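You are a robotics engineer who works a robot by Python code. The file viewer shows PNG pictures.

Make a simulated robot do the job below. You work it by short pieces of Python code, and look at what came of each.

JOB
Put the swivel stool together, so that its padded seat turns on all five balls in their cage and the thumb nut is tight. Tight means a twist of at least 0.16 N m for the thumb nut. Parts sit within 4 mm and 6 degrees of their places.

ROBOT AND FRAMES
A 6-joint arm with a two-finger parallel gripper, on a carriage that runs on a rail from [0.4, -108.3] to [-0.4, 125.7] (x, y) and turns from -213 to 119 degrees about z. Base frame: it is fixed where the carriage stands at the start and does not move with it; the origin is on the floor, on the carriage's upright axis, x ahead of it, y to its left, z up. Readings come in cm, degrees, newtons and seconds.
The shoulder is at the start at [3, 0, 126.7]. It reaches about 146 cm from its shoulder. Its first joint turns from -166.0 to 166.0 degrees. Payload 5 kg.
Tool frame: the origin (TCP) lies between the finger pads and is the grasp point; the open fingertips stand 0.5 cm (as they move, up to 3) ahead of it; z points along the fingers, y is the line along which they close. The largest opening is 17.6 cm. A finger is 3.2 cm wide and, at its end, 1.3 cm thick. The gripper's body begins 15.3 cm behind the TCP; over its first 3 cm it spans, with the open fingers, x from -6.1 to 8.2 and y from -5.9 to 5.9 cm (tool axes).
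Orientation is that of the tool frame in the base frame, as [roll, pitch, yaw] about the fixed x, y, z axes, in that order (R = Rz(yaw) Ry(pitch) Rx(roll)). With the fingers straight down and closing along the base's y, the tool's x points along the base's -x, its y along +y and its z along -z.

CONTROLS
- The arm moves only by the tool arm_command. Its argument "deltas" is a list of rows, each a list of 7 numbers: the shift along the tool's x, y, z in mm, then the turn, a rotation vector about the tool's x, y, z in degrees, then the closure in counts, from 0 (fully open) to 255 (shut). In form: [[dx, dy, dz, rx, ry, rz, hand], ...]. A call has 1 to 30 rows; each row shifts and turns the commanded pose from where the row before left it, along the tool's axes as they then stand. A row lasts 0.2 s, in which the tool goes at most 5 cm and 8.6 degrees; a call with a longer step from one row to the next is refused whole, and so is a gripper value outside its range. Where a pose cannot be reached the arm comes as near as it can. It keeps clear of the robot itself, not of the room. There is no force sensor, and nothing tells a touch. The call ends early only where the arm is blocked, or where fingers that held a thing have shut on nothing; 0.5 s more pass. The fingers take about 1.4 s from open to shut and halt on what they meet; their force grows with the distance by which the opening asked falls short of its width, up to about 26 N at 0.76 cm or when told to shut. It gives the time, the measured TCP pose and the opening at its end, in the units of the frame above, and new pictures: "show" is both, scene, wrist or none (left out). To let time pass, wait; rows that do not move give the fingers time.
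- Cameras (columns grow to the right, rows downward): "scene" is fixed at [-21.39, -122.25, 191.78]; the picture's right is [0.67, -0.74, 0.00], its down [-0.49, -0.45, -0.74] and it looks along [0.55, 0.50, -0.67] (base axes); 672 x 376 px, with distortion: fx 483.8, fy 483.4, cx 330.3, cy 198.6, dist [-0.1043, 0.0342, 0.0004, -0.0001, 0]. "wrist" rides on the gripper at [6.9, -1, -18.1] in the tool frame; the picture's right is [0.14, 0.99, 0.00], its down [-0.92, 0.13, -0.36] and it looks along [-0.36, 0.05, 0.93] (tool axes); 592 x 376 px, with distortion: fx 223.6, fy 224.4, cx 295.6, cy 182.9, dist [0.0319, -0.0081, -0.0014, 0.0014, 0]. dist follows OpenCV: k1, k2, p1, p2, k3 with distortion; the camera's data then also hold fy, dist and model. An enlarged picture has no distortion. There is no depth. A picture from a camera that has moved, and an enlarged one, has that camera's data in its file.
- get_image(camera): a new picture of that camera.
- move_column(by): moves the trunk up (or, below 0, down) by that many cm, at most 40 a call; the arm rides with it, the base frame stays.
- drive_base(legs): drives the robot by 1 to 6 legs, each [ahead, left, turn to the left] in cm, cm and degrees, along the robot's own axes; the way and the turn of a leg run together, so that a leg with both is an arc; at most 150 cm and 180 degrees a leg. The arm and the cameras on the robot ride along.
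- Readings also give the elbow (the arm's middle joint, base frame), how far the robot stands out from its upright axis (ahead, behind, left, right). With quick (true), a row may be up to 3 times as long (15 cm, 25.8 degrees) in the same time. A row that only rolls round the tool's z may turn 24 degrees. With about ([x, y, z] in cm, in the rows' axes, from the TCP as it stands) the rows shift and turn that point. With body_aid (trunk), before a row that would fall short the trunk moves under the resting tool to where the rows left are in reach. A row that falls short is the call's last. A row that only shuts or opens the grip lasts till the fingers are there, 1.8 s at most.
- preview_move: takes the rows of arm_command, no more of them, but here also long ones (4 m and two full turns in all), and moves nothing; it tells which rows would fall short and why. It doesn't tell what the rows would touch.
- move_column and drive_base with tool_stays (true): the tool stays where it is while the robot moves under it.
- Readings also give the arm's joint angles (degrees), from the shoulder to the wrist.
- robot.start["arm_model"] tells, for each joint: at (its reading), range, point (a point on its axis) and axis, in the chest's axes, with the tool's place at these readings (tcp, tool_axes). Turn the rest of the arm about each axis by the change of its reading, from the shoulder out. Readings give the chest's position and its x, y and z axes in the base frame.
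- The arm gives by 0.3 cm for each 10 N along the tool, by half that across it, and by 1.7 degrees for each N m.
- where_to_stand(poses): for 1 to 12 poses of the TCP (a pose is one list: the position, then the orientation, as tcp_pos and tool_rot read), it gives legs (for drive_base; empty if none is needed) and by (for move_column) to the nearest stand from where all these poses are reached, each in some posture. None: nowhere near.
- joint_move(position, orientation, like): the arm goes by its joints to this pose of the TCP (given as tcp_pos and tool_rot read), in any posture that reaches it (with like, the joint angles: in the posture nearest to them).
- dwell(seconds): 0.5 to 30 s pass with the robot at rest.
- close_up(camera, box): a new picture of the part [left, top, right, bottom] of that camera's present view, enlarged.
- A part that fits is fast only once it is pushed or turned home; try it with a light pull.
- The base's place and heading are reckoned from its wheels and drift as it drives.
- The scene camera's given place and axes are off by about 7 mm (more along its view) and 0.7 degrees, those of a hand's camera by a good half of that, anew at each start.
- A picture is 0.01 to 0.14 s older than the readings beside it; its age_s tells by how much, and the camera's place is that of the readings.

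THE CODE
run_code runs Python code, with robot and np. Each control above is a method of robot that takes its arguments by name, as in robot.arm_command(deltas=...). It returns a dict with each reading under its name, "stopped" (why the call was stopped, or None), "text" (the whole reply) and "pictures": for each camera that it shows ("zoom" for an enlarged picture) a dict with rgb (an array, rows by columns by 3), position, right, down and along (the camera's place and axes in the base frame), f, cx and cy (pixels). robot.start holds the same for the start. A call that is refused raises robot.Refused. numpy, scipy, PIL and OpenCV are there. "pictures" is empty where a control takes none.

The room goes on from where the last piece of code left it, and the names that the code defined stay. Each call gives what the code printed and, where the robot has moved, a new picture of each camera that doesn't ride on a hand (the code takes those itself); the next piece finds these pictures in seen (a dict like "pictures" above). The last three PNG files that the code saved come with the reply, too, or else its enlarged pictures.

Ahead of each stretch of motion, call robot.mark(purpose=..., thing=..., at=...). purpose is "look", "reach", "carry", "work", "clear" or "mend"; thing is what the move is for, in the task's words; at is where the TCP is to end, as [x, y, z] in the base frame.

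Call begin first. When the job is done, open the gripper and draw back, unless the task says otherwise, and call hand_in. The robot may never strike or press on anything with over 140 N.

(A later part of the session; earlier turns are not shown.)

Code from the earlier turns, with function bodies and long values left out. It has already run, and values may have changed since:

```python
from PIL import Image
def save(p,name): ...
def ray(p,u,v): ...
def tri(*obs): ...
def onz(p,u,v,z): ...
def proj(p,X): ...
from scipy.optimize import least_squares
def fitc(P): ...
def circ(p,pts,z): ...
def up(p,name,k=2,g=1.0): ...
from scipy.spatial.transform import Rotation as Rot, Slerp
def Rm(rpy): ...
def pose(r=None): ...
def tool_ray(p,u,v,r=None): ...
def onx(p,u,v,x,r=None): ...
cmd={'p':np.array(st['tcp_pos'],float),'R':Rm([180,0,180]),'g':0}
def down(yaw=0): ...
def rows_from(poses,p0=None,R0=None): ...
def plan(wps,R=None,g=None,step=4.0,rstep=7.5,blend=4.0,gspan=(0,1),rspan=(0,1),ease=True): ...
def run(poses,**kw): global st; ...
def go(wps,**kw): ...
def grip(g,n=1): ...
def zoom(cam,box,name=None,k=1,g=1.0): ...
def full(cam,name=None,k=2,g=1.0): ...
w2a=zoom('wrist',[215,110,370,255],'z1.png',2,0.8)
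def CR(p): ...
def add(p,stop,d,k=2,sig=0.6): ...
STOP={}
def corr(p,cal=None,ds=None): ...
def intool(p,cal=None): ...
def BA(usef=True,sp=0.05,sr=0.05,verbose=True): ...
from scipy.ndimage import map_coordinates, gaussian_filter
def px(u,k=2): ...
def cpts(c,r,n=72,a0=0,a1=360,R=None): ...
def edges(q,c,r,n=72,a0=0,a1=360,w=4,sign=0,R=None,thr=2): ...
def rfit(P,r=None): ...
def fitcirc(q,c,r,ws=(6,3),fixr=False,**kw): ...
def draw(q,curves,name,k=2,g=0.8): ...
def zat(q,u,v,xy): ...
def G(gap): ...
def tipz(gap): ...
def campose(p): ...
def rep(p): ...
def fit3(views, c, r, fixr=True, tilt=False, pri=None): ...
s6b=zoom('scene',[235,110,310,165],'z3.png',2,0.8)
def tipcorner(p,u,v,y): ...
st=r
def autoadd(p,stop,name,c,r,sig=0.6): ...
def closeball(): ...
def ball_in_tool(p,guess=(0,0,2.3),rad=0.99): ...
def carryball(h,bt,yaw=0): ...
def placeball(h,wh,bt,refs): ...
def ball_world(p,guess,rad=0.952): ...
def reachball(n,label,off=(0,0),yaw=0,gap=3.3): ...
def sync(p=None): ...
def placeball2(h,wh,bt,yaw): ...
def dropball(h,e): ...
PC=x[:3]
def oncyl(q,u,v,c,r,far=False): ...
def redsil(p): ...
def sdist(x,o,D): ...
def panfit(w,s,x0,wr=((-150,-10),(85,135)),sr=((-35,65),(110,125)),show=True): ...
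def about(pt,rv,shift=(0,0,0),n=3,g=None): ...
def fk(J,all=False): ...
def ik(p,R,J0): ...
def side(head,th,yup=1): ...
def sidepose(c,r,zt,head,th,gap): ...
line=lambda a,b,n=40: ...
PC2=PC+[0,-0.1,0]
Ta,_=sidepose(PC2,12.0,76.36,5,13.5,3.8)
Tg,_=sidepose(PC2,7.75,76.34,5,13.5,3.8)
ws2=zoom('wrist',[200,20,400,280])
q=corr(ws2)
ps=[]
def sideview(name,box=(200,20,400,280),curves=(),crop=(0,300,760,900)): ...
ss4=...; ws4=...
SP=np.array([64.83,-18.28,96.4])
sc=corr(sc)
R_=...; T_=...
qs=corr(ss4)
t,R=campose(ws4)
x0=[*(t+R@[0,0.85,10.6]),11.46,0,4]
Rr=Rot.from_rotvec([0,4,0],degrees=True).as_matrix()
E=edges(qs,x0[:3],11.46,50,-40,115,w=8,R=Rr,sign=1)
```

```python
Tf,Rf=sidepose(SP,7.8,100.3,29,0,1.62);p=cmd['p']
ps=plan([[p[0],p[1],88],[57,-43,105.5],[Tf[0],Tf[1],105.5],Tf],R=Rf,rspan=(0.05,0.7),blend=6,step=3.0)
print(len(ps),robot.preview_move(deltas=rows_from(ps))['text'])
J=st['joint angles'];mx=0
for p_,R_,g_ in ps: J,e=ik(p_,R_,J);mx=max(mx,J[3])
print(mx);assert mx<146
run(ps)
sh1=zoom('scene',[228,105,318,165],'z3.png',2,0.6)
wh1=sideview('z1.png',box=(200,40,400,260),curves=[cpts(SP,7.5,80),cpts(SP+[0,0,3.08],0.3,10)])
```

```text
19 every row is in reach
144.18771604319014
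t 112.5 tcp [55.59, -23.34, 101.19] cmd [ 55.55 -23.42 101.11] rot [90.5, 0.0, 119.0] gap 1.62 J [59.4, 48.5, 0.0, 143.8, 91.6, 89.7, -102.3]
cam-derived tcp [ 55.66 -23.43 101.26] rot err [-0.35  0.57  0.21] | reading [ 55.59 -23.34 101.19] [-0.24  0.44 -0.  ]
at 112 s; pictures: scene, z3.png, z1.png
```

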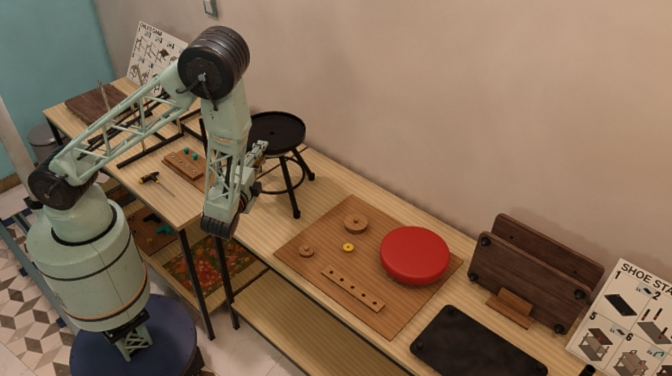

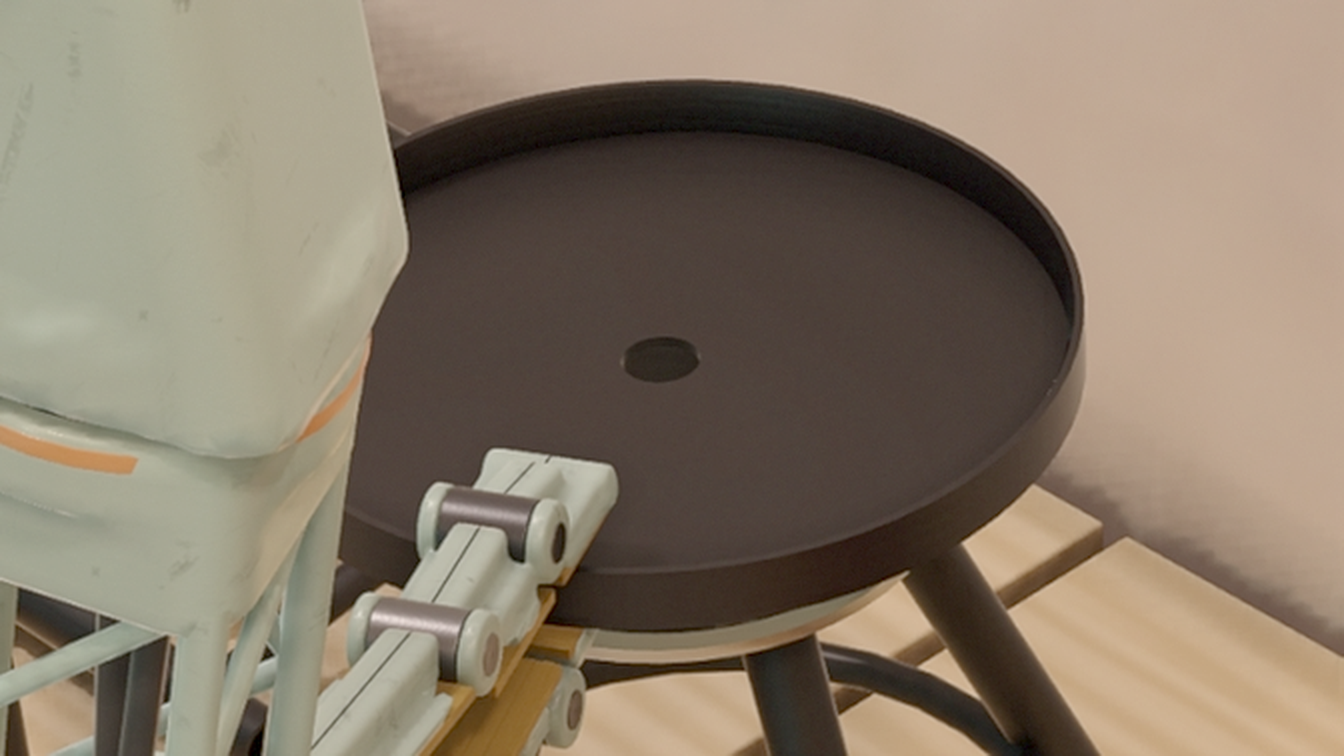

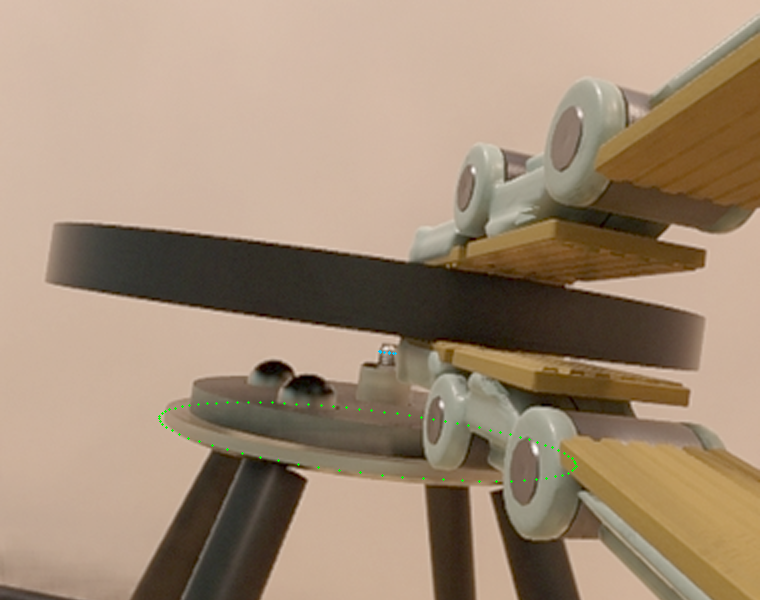

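```python
def unrot(X,Y,crop=(0,300),k=2): # pixel in rotated, cropped picture -> zoom pixel
    return px((592*k-1-(Y+crop[1]),X+crop[0]),k)
def edge1(p,u,v,dirv,w=4):
    im=gaussian_filter(p['rgb'].astype(float),(0.6,0.6,0));s=np.arange(-w,w+.01,.1);L=np.array([u,v])+s[:,None]*np.array(dirv)
    val=np.stack([map_coordinates(im[...,k],[L[:,1],L[:,0]],order=3) for k in range(3)],1);return L[np.argmax(np.linalg.norm(np.gradient(val,axis=0),axis=1))]
def tangents(q,A,B,r):
    o=np.array(q['position']);a_=[np.arctan2(*ray(q,*edge1(q,*P,(0,1)))[1][1::-1]) for P in (A,B)];m=np.mean(a_);L=r/np.sin(abs(a_[0]-a_[1])/2)
    return o[:2]+L*np.array([np.cos(m),np.sin(m)]),np.degrees(m),L
q=corr(wh1)
print('pan',tangents(q,unrot(49,255),unrot(702,343),11.46))
print('plate',tangents(q,unrot(162,422),unrot(576,468),7.5))
wh1b=zoom('wrist',[240,120,320,185]);qb=corr(wh1b);up(wh1b,'z1.png',2,0.55);Image.open('z1.png').rotate(90,expand=True).crop((0,300,760,900)).save('z1.png')
print('stud',zat(q,*unrot(388,344),SP))
qs=corr(sh1);t,R=campose(wh1);x0=t+R@[0,0.75,10.65]
E=edges(qs,x0,11.46,50,-35,88,w=8,sign=1);En=px([(640,574),(760,562),(880,528),(980,472)])
x,e=fit3([(qs,np.vstack([E,En,En,En]))],x0,11.46,tilt=True);print('rim scene',x,e,x0)
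for z in (100.4,100.6,100.8): print('hole',onz(qs,*px((660.5,359.5)),z))
print('stud by scene',onz(corr(s6b),*px((668.5,358.5)),99.5), 'pan bottom/top by wrist',oncyl(q,*unrot(300,322),SP,11.46),oncyl(q,*unrot(300,250),SP,11.46))
```

```text
pan (array([ 65.19, -18.11]), np.float64(15.62685416072937), np.float64(29.96982035951671))
plate (array([ 65.68, -18.  ]), np.float64(15.576169388043235), np.float64(30.478941071732027))
stud [ 64.83 -18.29  99.79]
rim scene [ 64.92 -18.23 101.98  11.46   0.61  -0.79] 0.009 [ 64.96 -18.22 101.89]
hole [ 65.01 -18.09 100.4 ]
hole [ 64.82 -18.32 100.6 ]
hole [ 64.63 -18.55 100.8 ]
stud by scene [ 64.85 -18.28  99.5 ] pan bottom/top by wrist [ 53.42 -19.33 100.38] [ 53.4  -19.09 102.02]
at 112 s; pictures: z1.png
```

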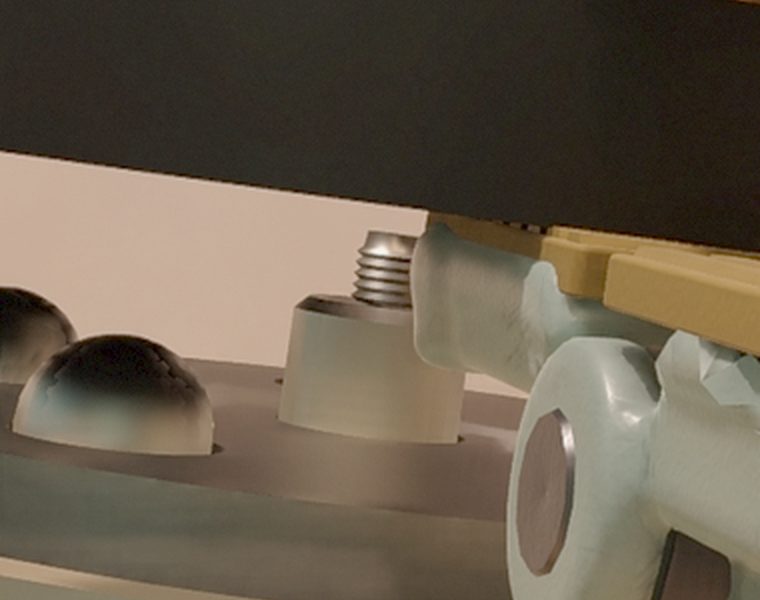

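```python
go([cmd['p']+[-0.09,-0.11,-1.15]],step=0.5)
sh2=zoom('scene',[250,118,295,150],'z3.png',2,0.55)
wh2=sideview('z1.png',box=(200,40,400,260),curves=[cpts(SP+[0,0,.29],7.5,80)])
```

```text
t 113.6 tcp [55.39, -23.54, 99.9] cmd [ 55.46 -23.53  99.96] rot [90.1, 0.1, 119.1] gap 1.62 J [59.6, 50.2, 0.0, 143.5, 91.4, 90.1, -103.7]
cam-derived tcp [ 55.41 -23.52 100.09] rot err [-0.12  0.23  0.24] | reading [ 55.39 -23.54  99.9 ] [-0.14  0.04  0.1 ]
at 114 s; pictures: scene, z3.png, z1.png
```

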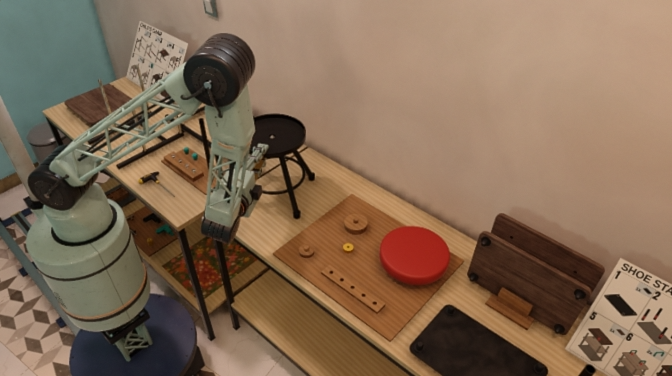

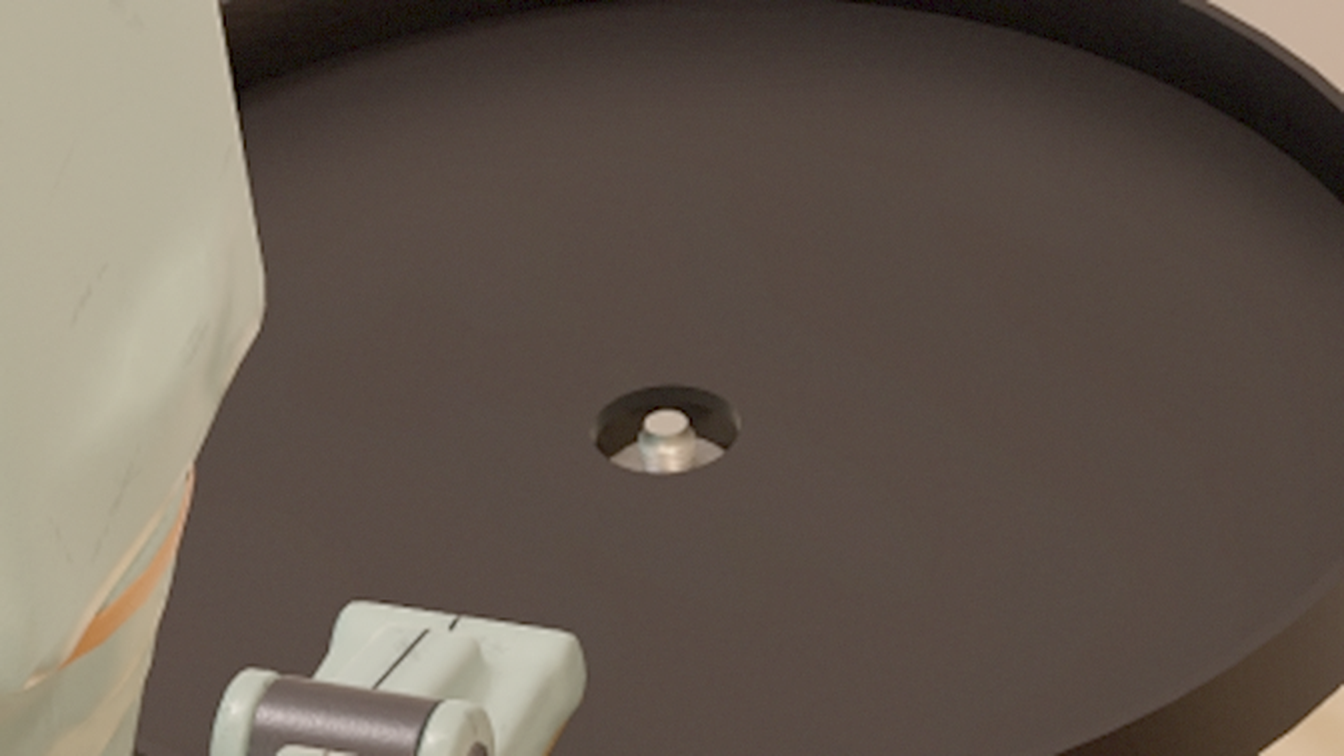

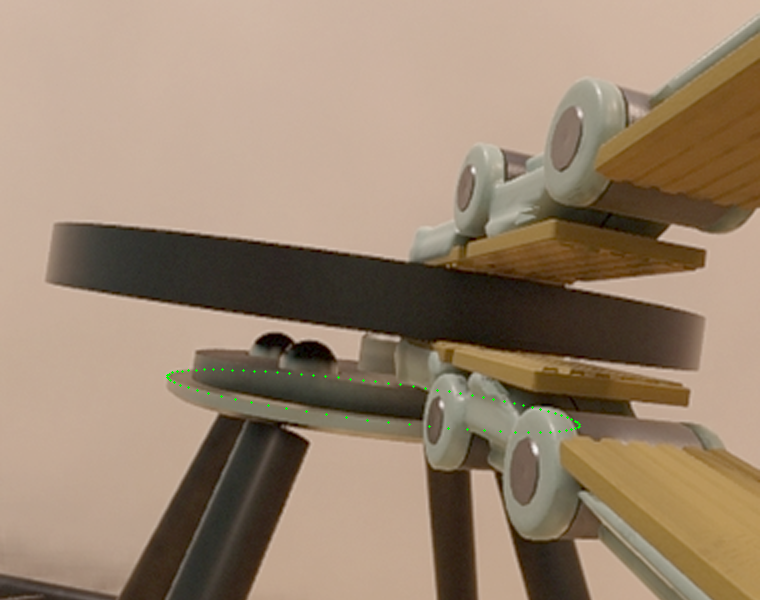

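```python
go([cmd['p']+[0.02,-0.05,-0.68]],step=0.35)
sh3=zoom('scene',[250,118,295,150],'z3.png',1,0.55)
wh3=sideview('z1.png',box=(200,40,400,260))
```

```text
t 114.5 tcp [55.44, -23.42, 99.26] cmd [ 55.48 -23.58  99.28] rot [90.1, 0.1, 119.1] gap 1.62 J [59.6, 51.0, 0.0, 143.3, 91.4, 90.1, -104.5]
cam-derived tcp [ 55.42 -23.61  99.36] rot err [-0.17  0.11  0.01] | reading [ 55.44 -23.42  99.26] [-0.14  0.04  0.1 ]
at 115 s; pictures: scene, z3.png, z1.png
```

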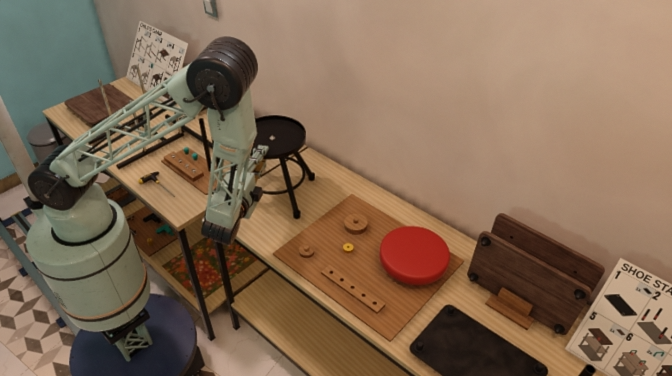

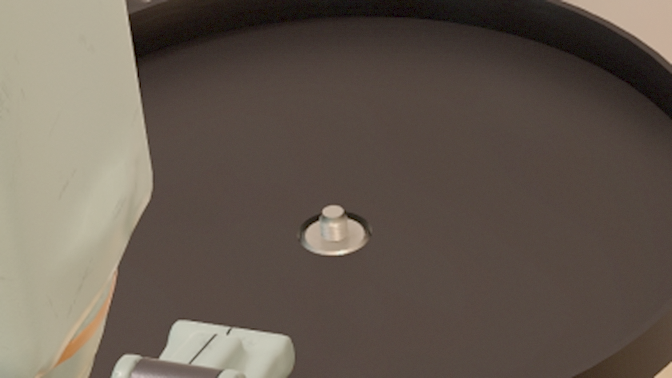

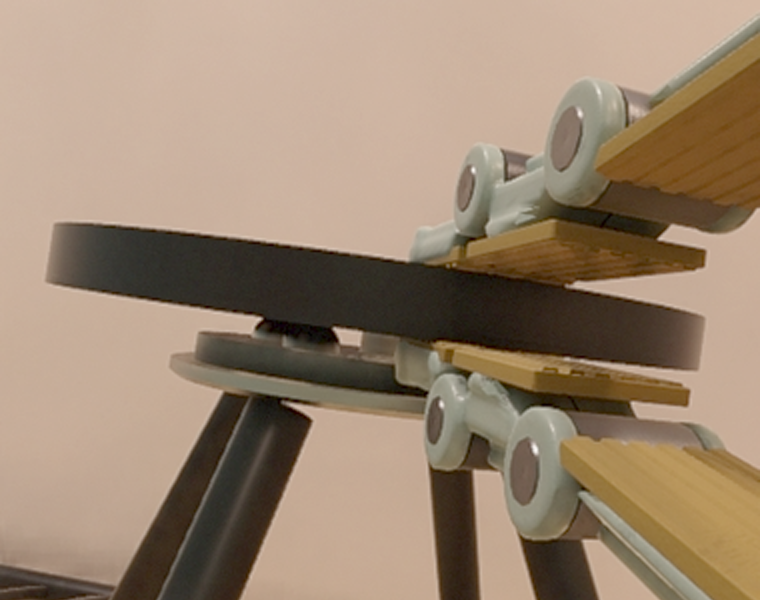

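```python
sn=zoom('scene',[333,238,364,258],'z2.png',2,0.8)
zb=cmd['R'][:,2]
robot.mark(purpose='clear',thing='seat pan',at=[float(x) for x in cmd['p']-6*zb])
grip(G(2.55))
wh4=sideview('z1.png',box=(200,40,400,260))
q=corr(w2a,ds=STOP[2])
for P in [(237,600),(268,606),(293,625),(303,648),(207,607),(187,626),(183,650)]:
    d=onz(q,*px(P),76.0)-onz(q,*px((243,650)),76.0);print(round(np.degrees(np.arctan2(d[1],d[0])),1),round(np.linalg.norm(d),2))
```

```text
t 115.3 tcp [55.44, -23.42, 99.27] cmd [ 55.48 -23.58  99.28] rot [89.7, 0.0, 119.1] gap 2.52 J [59.5, 51.2, 0.0, 143.3, 91.3, 90.5, -104.5]
cam-derived tcp [ 55.31 -23.55  99.26] rot err [ 0.13 -0.1   0.04] | reading [ 55.44 -23.42  99.27] [ 0.15 -0.26  0.1 ]
-172.6 1.56
157.1 1.61
126.7 1.64
100.2 1.64
-141.0 1.57
-110.1 1.61
-82.1 1.63
at 115 s; pictures: scene, z2.png, z1.png
```

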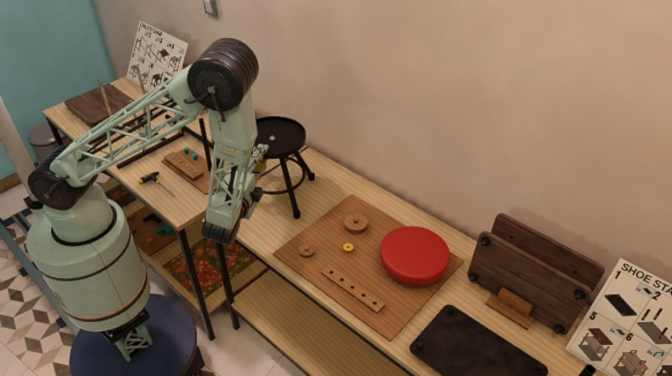

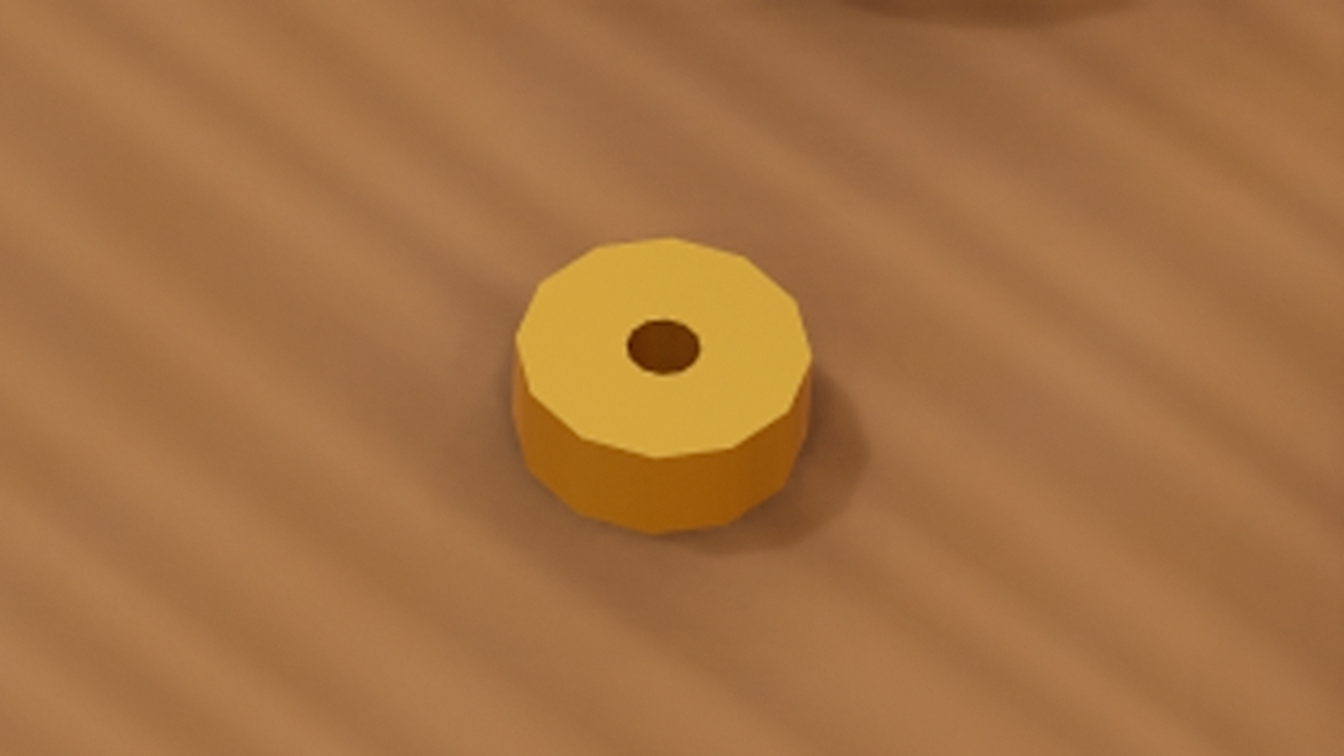

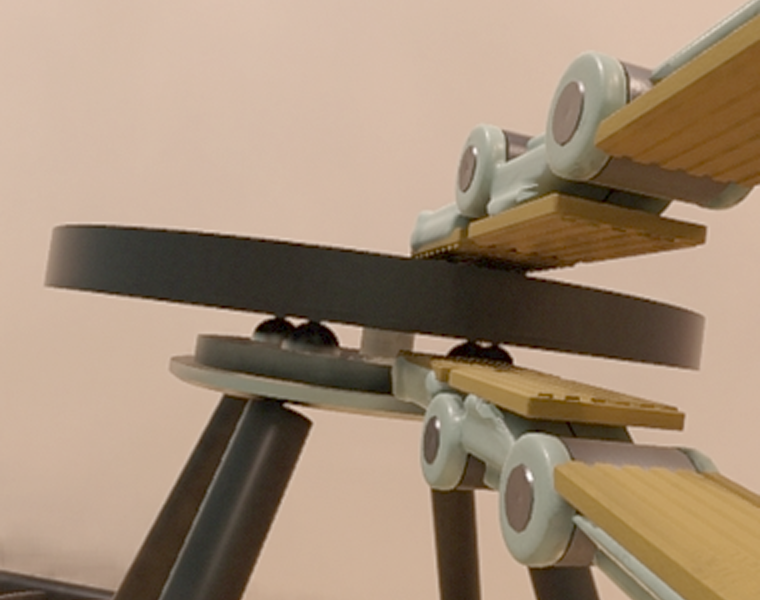

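```python
q=corr(sn);NC=onz(q,*px((663.5,347)),75.9);print(NC,'bottom',zat(q,*px((655,535)),onz(q,*px((658,458)),75.9)))
p=cmd['p'].copy();zb=cmd['R'][:,2]
ps1=[(p-zb*d,cmd['R'],cmd['g']) for d in (0.5,1.8,3.6,5.6)]
sv=dict(cmd);cmd['p']=ps1[-1][0]
ps2=plan([ps1[-1][0]-5*zb+[0,-2,0],[55,-50,96],[NC[0],NC[1],92],[NC[0],NC[1],82]],R=down(53),rspan=(0.06,0.88),g=G(4.8),gspan=(0.2,0.7),blend=6);cmd.update(sv)
ps=ps1+ps2[1:]
J=st['joint angles']
for i,(p_,R_,g_) in enumerate(ps):
    J,e=ik(p_,R_,J)
    if i%3==0: print(p_,J,round(e,2))
print(len(ps),robot.preview_move(deltas=rows_from(ps[:30]))['text'])
```

```text
[ 61.   -56.66  75.9 ] bottom [ 59.68 -57.73  74.58]
[ 55.05 -23.82  99.28] [  60.14   51.2     0.    143.26   90.83   90.21 -104.46] 0.0
[ 50.59 -26.3   99.28] [  66.47   51.16    0.    143.02   84.69   88.66 -104.12] 0.0
[ 47.39 -31.7   99.03] [ 70.69  46.91   0.   133.21  71.79  83.47 -98.64] 0.0
[ 49.28 -37.46  98.13] [ 67.18  43.73   0.   118.88  59.36  79.26 -94.56] 0.0
[ 51.81 -43.    97.19] [ 62.56  42.45   0.   106.52  46.83  75.61 -93.47] 0.0
[ 54.5  -48.43  96.06] [ 57.61  42.03   0.    97.07  33.95  70.89 -94.7 ] 0.0
[ 57.87 -53.18  94.09] [ 52.08  42.12   0.    91.79  21.02  62.93 -97.1 ] 0.0
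[ 60.69 -56.32  89.86] [ 46.47  42.46   0.    93.55   7.06  48.6  -98.59] 0.0
[ 61.   -56.66  83.75] [ 44.31  44.76   0.    97.88   0.    37.36 -97.32] 0.0
27 every row is in reach
at 115 s; pictures: scene
```

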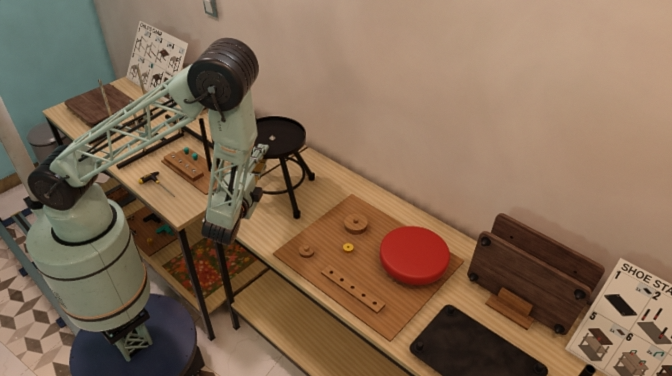

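```python
robot.mark(purpose='reach',thing='thumb nut',at=[float(NC[0]),float(NC[1]),78.1])
run(ps)
wn=zoom('wrist',[240,120,360,215],'z1.png',2,0.8);rep(wn)
sp1=zoom('scene',[228,105,318,165],'z3.png',1,0.6)
def nutfit(q,c,ang=None,R=None,rad=1.645,ws=(8,4,2),zfree=False,name=None):
    # fits the 12-gon top face: centre (x,y), vertex angle mod 30
    c=np.array(c,float);h=fitcirc(q,c,0.41,ws=ws,n=36);c=h[0]
    im=q['rgb'].astype(float);best=[]
    for a in np.arange(0,30,0.5):
        t=np.radians(np.arange(0,360,1.0));rr=rad*np.cos(np.radians(15))/np.cos(np.radians((np.degrees(t)-a)%30-15));v=[]
        for dr in (-0.02,0.02):
            U=proj(q,c+np.c_[(rr+dr)*np.cos(t),(rr+dr)*np.sin(t),0*t]);v.append(map_coordinates(im[...,1],[U[:,1],U[:,0]],order=1))
        best.append(np.mean(np.abs(v[0]-v[1])**1.5))
    a=0.5*np.argmax(best)
    if name: draw(q,[cpts(c,rad,12,a,a+360),cpts(c,h[1],20)],name)
    return c,h[1],a
print(nutfit(corr(wn),NC,name='z1.png'))
```

```text
t 121.2 tcp [61.01, -56.43, 82.08] cmd [ 61.   -56.66  82.  ] rot [-179.8, 0.1, -126.7] gap 4.71 J [44.3, 45.8, 0.0, 98.2, 0.3, 35.8, -97.8]
cam-derived tcp [ 60.99 -56.49  81.88] rot err [ 0.09 -0.27  0.19] | reading [ 61.01 -56.43  82.08] [-0.04 -0.22  0.3 ]
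(array([ 61.1, -56.8,  75.9]), 0.431, np.float64(15.0))
at 121 s; pictures: scene, z3.png, z1.png
```

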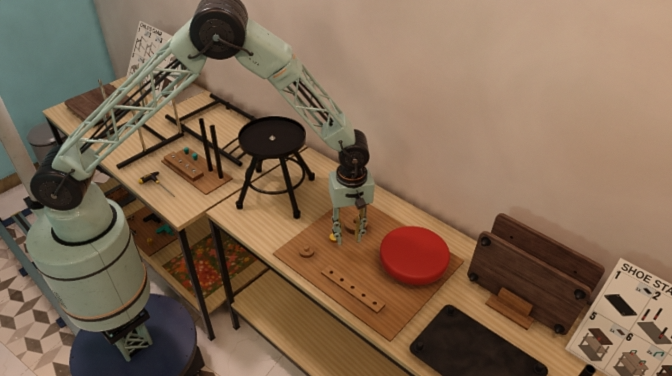

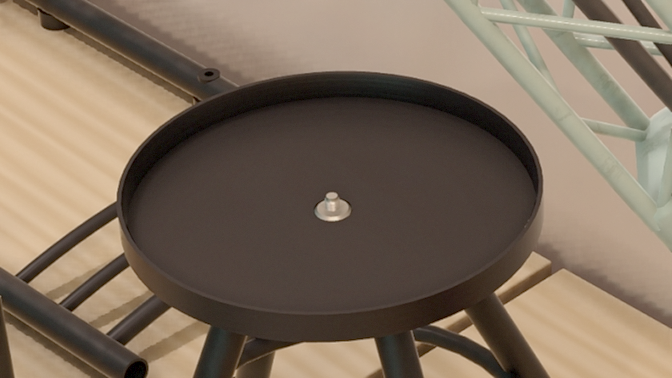

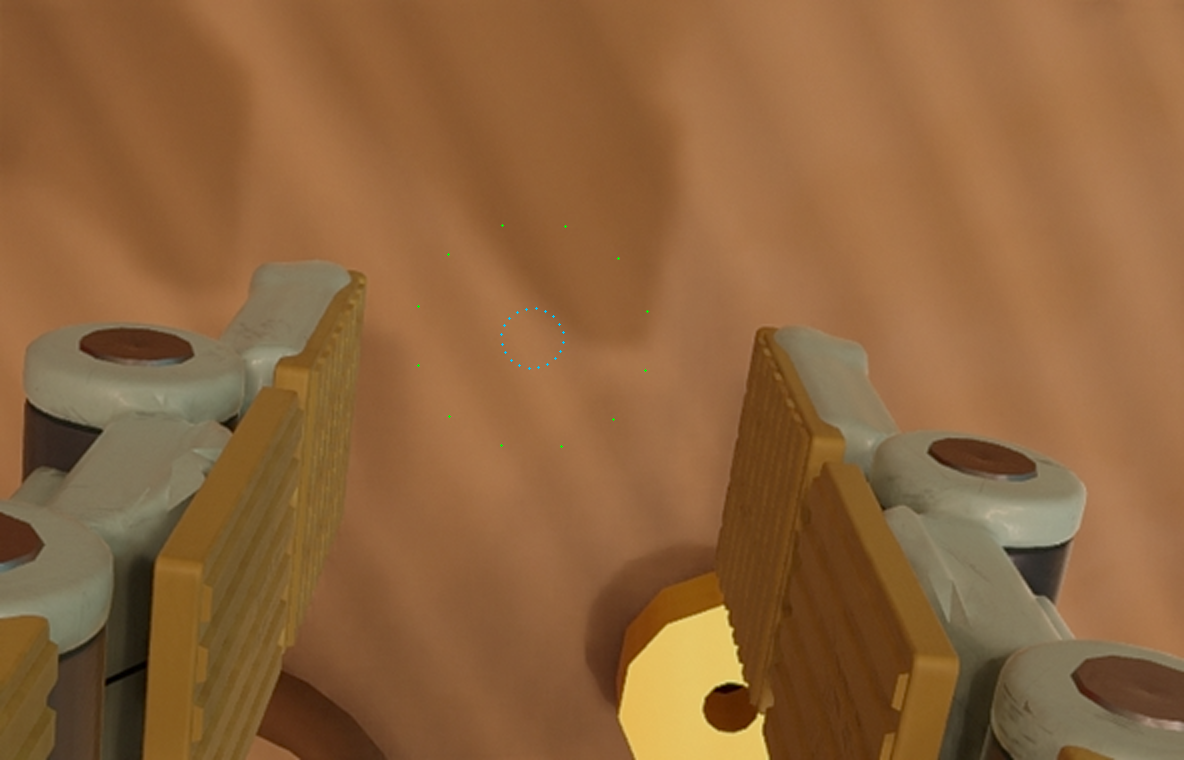

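```python
wn=zoom('wrist',[230,150,390,270],'z1.png',2,0.8)
sn2=zoom('scene',[290,200,400,275],'z2.png',2,0.8)
wf=full('wrist','z3.png',2,0.8)
print(st['text'])
```

```text
clock: 121.2
tcp_pos: [61.01, -56.43, 82.08]
tool_rot: [-179.8, 0.1, -126.7]
finger_gap: 4.71
joint angles: [44.3, 45.8, 0.0, 98.2, 0.3, 35.8, -97.8]
elbow: [38.6, -34.73, 150.5]
joints allow a turn about the tool's z of: [270.0, -70.0]
trunk travel left (down, up): [-5.4, 29.6]
robot x, y, heading: [0.2, -0.09, 0.0]
stands out: [68.1, 24.7, 148.8, 131.3]
chest position: [-0.01, -0.02, 108.75]
chest axes: [[1.0, 0.0, 0.0001], [0.0, 1.0, -0.0001], [-0.0001, 0.0001, 1.0]]
at 121 s; pictures: z1.png, z2.png, z3.png
```

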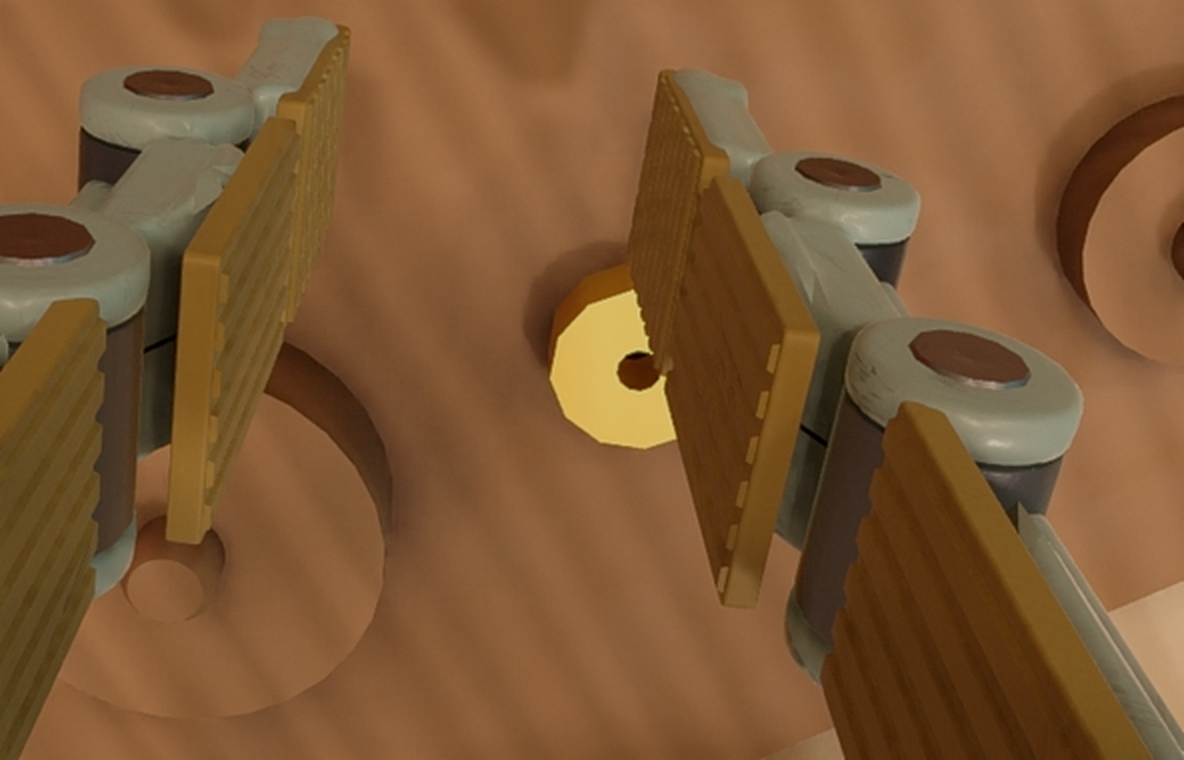

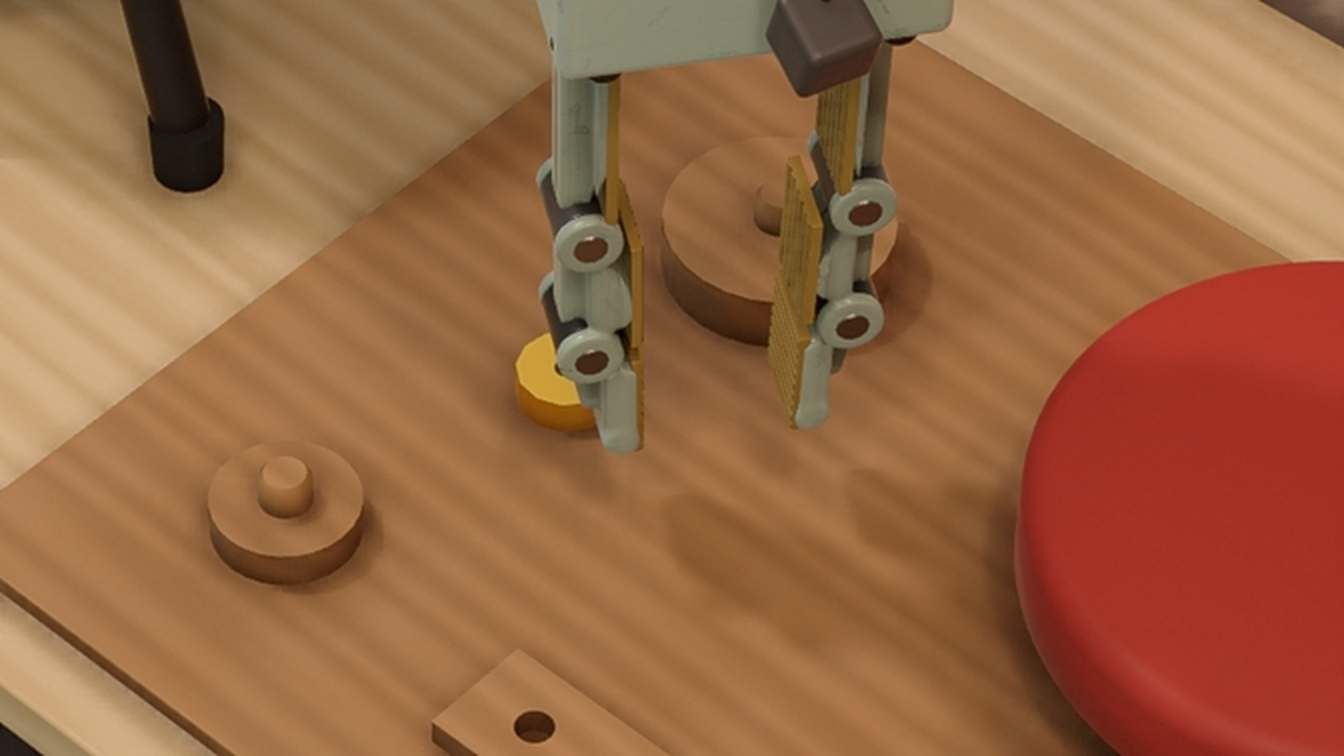

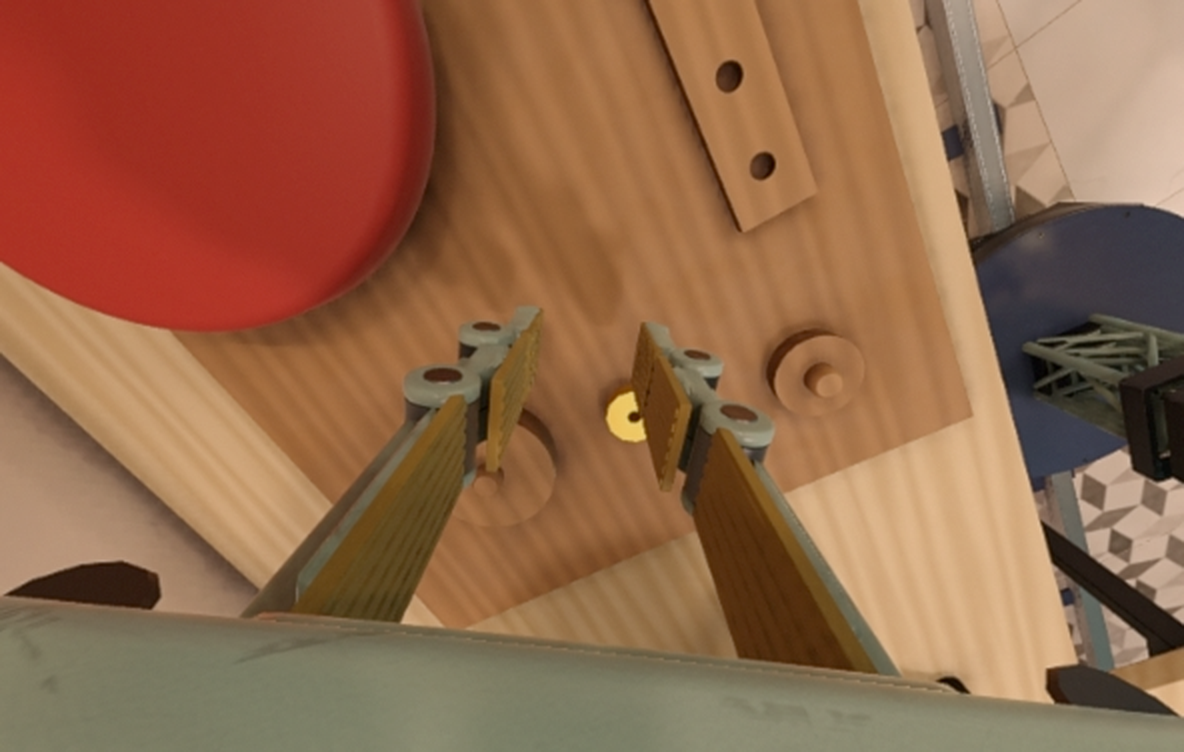

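```python
q=corr(wn);N2=onz(q,*px((639,370.5)),75.9);A=[]
for P in [(580,305),(554,335),(550,374),(565,414),(598,441),(641,449)]:
    d=onz(q,*px(P),75.9)-N2;A.append(np.degrees(np.arctan2(d[1],d[0])));print(round(A[-1]%30,1),round(np.linalg.norm(d),2))
va=np.degrees(np.angle(np.mean(np.exp(1j*np.radians(np.array(A)*12)))))/12%30
ny=va+15;ny+=30*np.ceil((48-ny)/30);print(N2,va,ny)
t,_=campose(wn);d=N2[:2]-t[:2]
robot.mark(purpose='reach',thing='thumb nut',at=[float(N2[0]),float(N2[1]),78.1])
go([[*(cmd['p'][:2]+d),80.5]],R=down(ny),step=3)
wn3=zoom('wrist',[240,120,360,215]);rep(wn3)
nf=nutfit(corr(wn3),N2,name='z1.png');print(nf)
```

```text
11.1 1.79
6.5 1.79
3.8 1.69
5.2 1.68
5.3 1.71
4.4 1.72
[ 61.28 -50.34  75.9 ] 5.899983626234125 50.899983626234125
t 122.6 tcp [61.44, -50.48, 80.46] cmd [ 61.29 -50.5   80.5 ] rot [180.0, -0.1, -128.6] gap 4.71 J [40.8, 44.7, 0.0, 104.1, -0.2, 31.2, -92.1]
cam-derived tcp [ 61.35 -50.38  80.52] rot err [-0.04  0.04  0.48] | reading [ 61.44 -50.48  80.46] [-0.08  0.06  0.5 ]
(array([ 61.41, -50.3 ,  75.9 ]), 0.421, np.float64(22.0))
at 123 s; pictures: scene, z1.png
```

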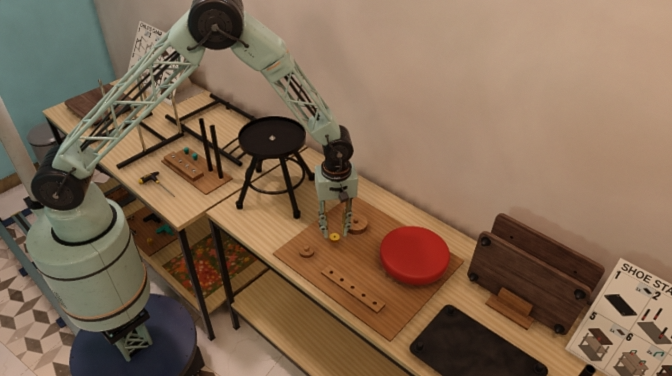

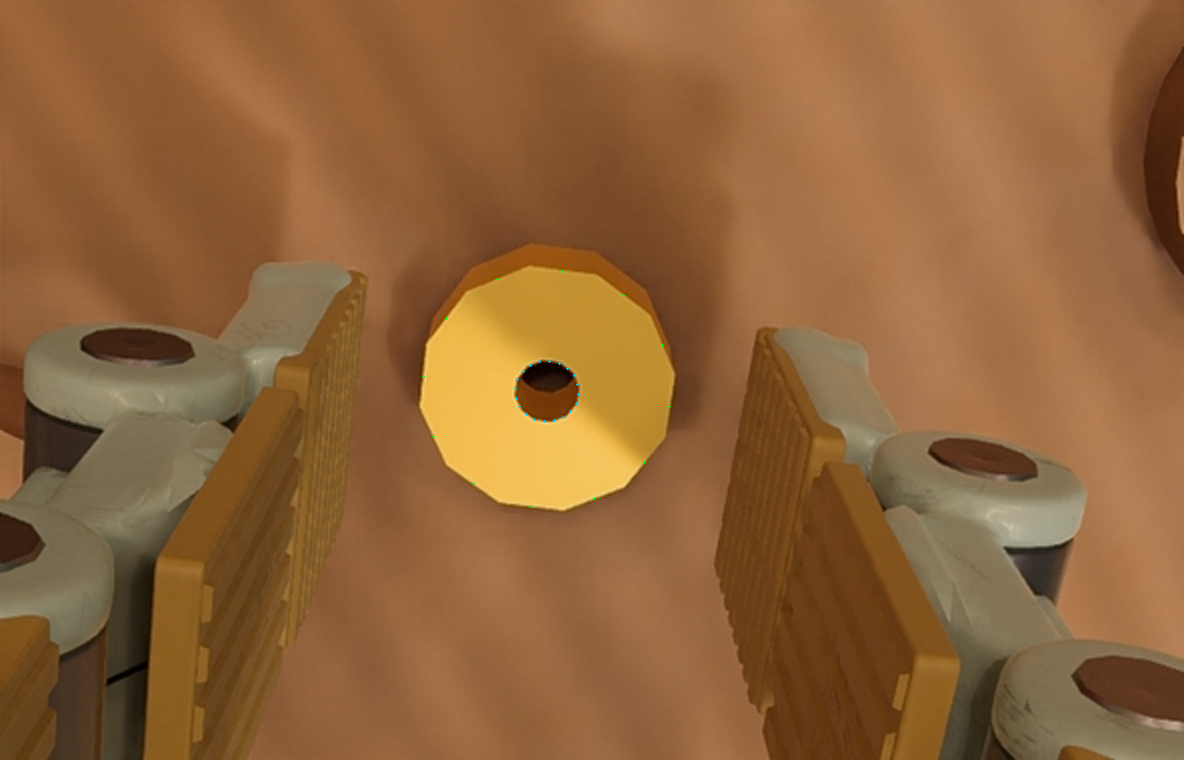

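```python
def nutfit(q,c,R=None,rad=1.71,name=None,hr=0.42,skip=None):
    c=np.array(c,float);h=fitcirc(q,c,hr,ws=(8,4,2),n=36);c=h[0]
    E=edges(q,c,rad*0.983,180,w=4,sign=-1,thr=8);P=np.array([onz(q,u,v,c[2]) for u,v in E])[:,:2]-c[:2]
    t=np.degrees(np.arctan2(P[:,1],P[:,0]));r=np.linalg.norm(P,axis=1)
    if skip is not None:
        k=abs((t-skip+90)%180-90)>28;t,r=t[k],r[k]
    f=lambda x:r*np.cos(np.radians((t-x[0])%30-15))-x[1]-x[2]*np.cos(np.radians(t))-x[3]*np.sin(np.radians(t))
    S=min([least_squares(f,[a,rad*.966,0,0],loss='cauchy',f_scale=0.008) for a in range(0,30,5)],key=lambda s:s.cost)
    a=S.x[0]%30
    if name: draw(q,[cpts(c,S.x[1]/.966,12,a,a+360),cpts(c,h[1],20)],name)
    return c,h[1],round(a,1),round(S.x[1],3),round(float(np.median(abs(S.fun))),4)
print(nutfit(corr(wn3),N2));print(nutfit(corr(sn),NC))
go([[61.32,-50.40,78.12]],step=1.2,g=G(4.2))
run([(cmd['p'],cmd['R'],G(x)) for x in (3.6,2.7)])
wn4=zoom('wrist',[245,135,355,220]);rep(wn4);nf=nutfit(corr(wn4),nf[0],name='z1.png',skip=ny+90);t,R=campose(wn4);NT=R.T@(nf[0]-t);print(nf,'in tool',NT)
sn4=zoom('scene',[315,215,355,248],'z2.png',1,0.8)
```

```text
(array([ 61.41, -50.3 ,  75.9 ]), 0.421, np.float64(6.9), np.float64(1.654), 0.0019)
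(array([ 61.  , -56.65,  75.9 ]), 0.422, np.float64(7.6), np.float64(1.647), 0.003)
t 123.9 tcp [61.4, -50.49, 78.0] cmd [ 61.32 -50.4   78.12] rot [179.8, 0.0, -128.9] gap 4.3 J [40.8, 46.5, 0.0, 104.1, 0.0, 29.6, -91.9]
t 125.2 tcp [61.39, -50.48, 78.0] cmd [ 61.32 -50.4   78.12] rot [179.8, 0.0, -128.9] gap 3.29 J [40.8, 46.5, 0.0, 104.2, 0.0, 29.5, -91.9]
cam-derived tcp [ 61.33 -50.38  78.03] rot err [0.17 0.11 0.17] | reading [ 61.39 -50.48  78.  ] [0.13 0.16 0.2 ]
(array([ 61.34, -50.37,  75.9 ]), 0.421, np.float64(6.7), np.float64(1.648), 0.0015) in tool [-0.01 -0.01  2.13]
at 125 s; pictures: scene, z1.png, z2.png
```

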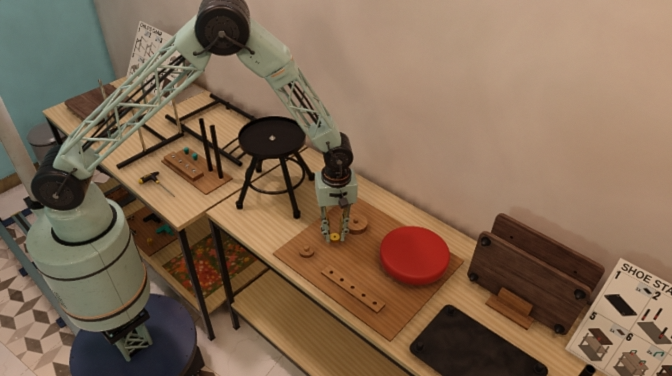

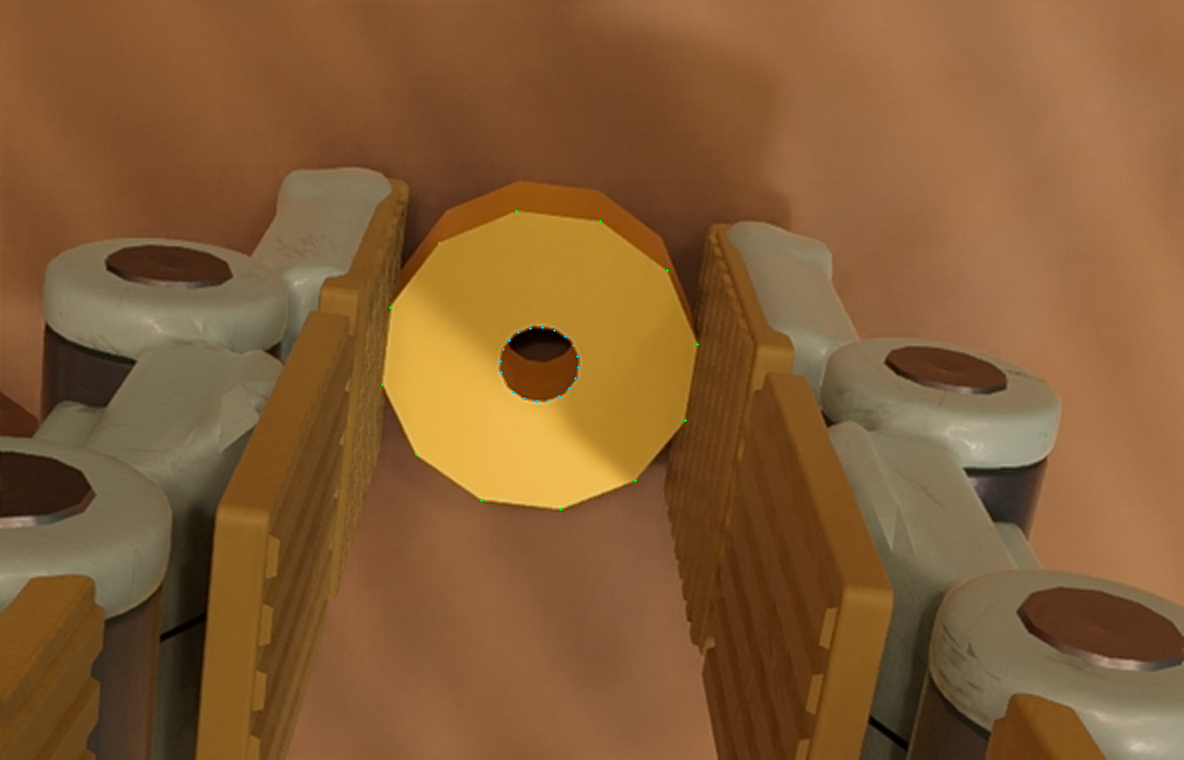

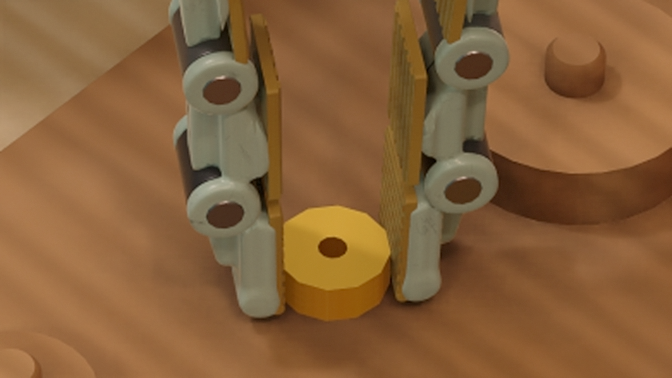

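```python
sp2=zoom('scene',[260,130,285,146],'z3.png',1,0.55);q=corr(sp2)
print('stud top',fitcirc(q,[64.85,-18.28,99.5],0.3,ws=(3,2),n=20,a0=-40,a1=140)[:3],'shoulder',fitcirc(q,[64.85,-18.28,98.7],0.84,ws=(2,2),n=30)[:3],'pan hole',fitcirc(q,[64.85,-18.28,98.65],1.07,ws=(3,2),n=30,a0=160,a1=300)[:3])
q=corr(sp1);E=edges(q,[64.85,-18.28,100.05],11.46,60,-40,140,w=4,sign=1);print('rim',fit3([(q,E)],[64.85,-18.28,100.05],11.46),fitcirc(q,[64.85,-18.28,100.05],11.46,a0=-40,a1=140,sign=1)[:3])
robot.mark(purpose='carry',thing='thumb nut',at=[64.83,-18.28,102.7])
p=cmd['p']
go([[p[0],p[1],92],[62.5,-41,108],[64.83,-18.33,108],[64.83,-18.33,103.7]],R=down(143),rspan=(0.1,0.85),blend=6)
wn5=zoom('wrist',[130,20,470,310],'z1.png',2,0.55);rep(wn5)
wn5b=zoom('wrist',[245,135,355,220],'z2.png',1,0.6)
```

```text
stud top (array([ 64.9 , -18.24,  99.5 ]), 0.302, 0.002) shoulder (array([ 64.91, -18.23,  98.7 ]), 0.853, 0.005) pan hole (array([ 64.81, -18.35,  98.65]), 1.0, 0.004)
rim (array([ 64.86, -18.27, 100.15,  11.46,  -0.  ,  -0.  ]), 0.005) (array([ 64.95, -18.16, 100.05]), 11.478, 0.002)
t 129.5 tcp [64.66, -18.27, 103.65] cmd [ 64.83 -18.33 103.7 ] rot [179.8, 0.0, -36.9] gap 3.29 J [16.4, 21.7, 0.0, 113.8, -0.2, 44.5, -159.4]
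cam-derived tcp [ 64.7  -18.18 103.65] rot err [-0.04  0.11  0.16] | reading [ 64.66 -18.27 103.65] [-0.16  0.12  0.1 ]
at 129 s; pictures: scene, z3.png, z1.png, z2.png
```

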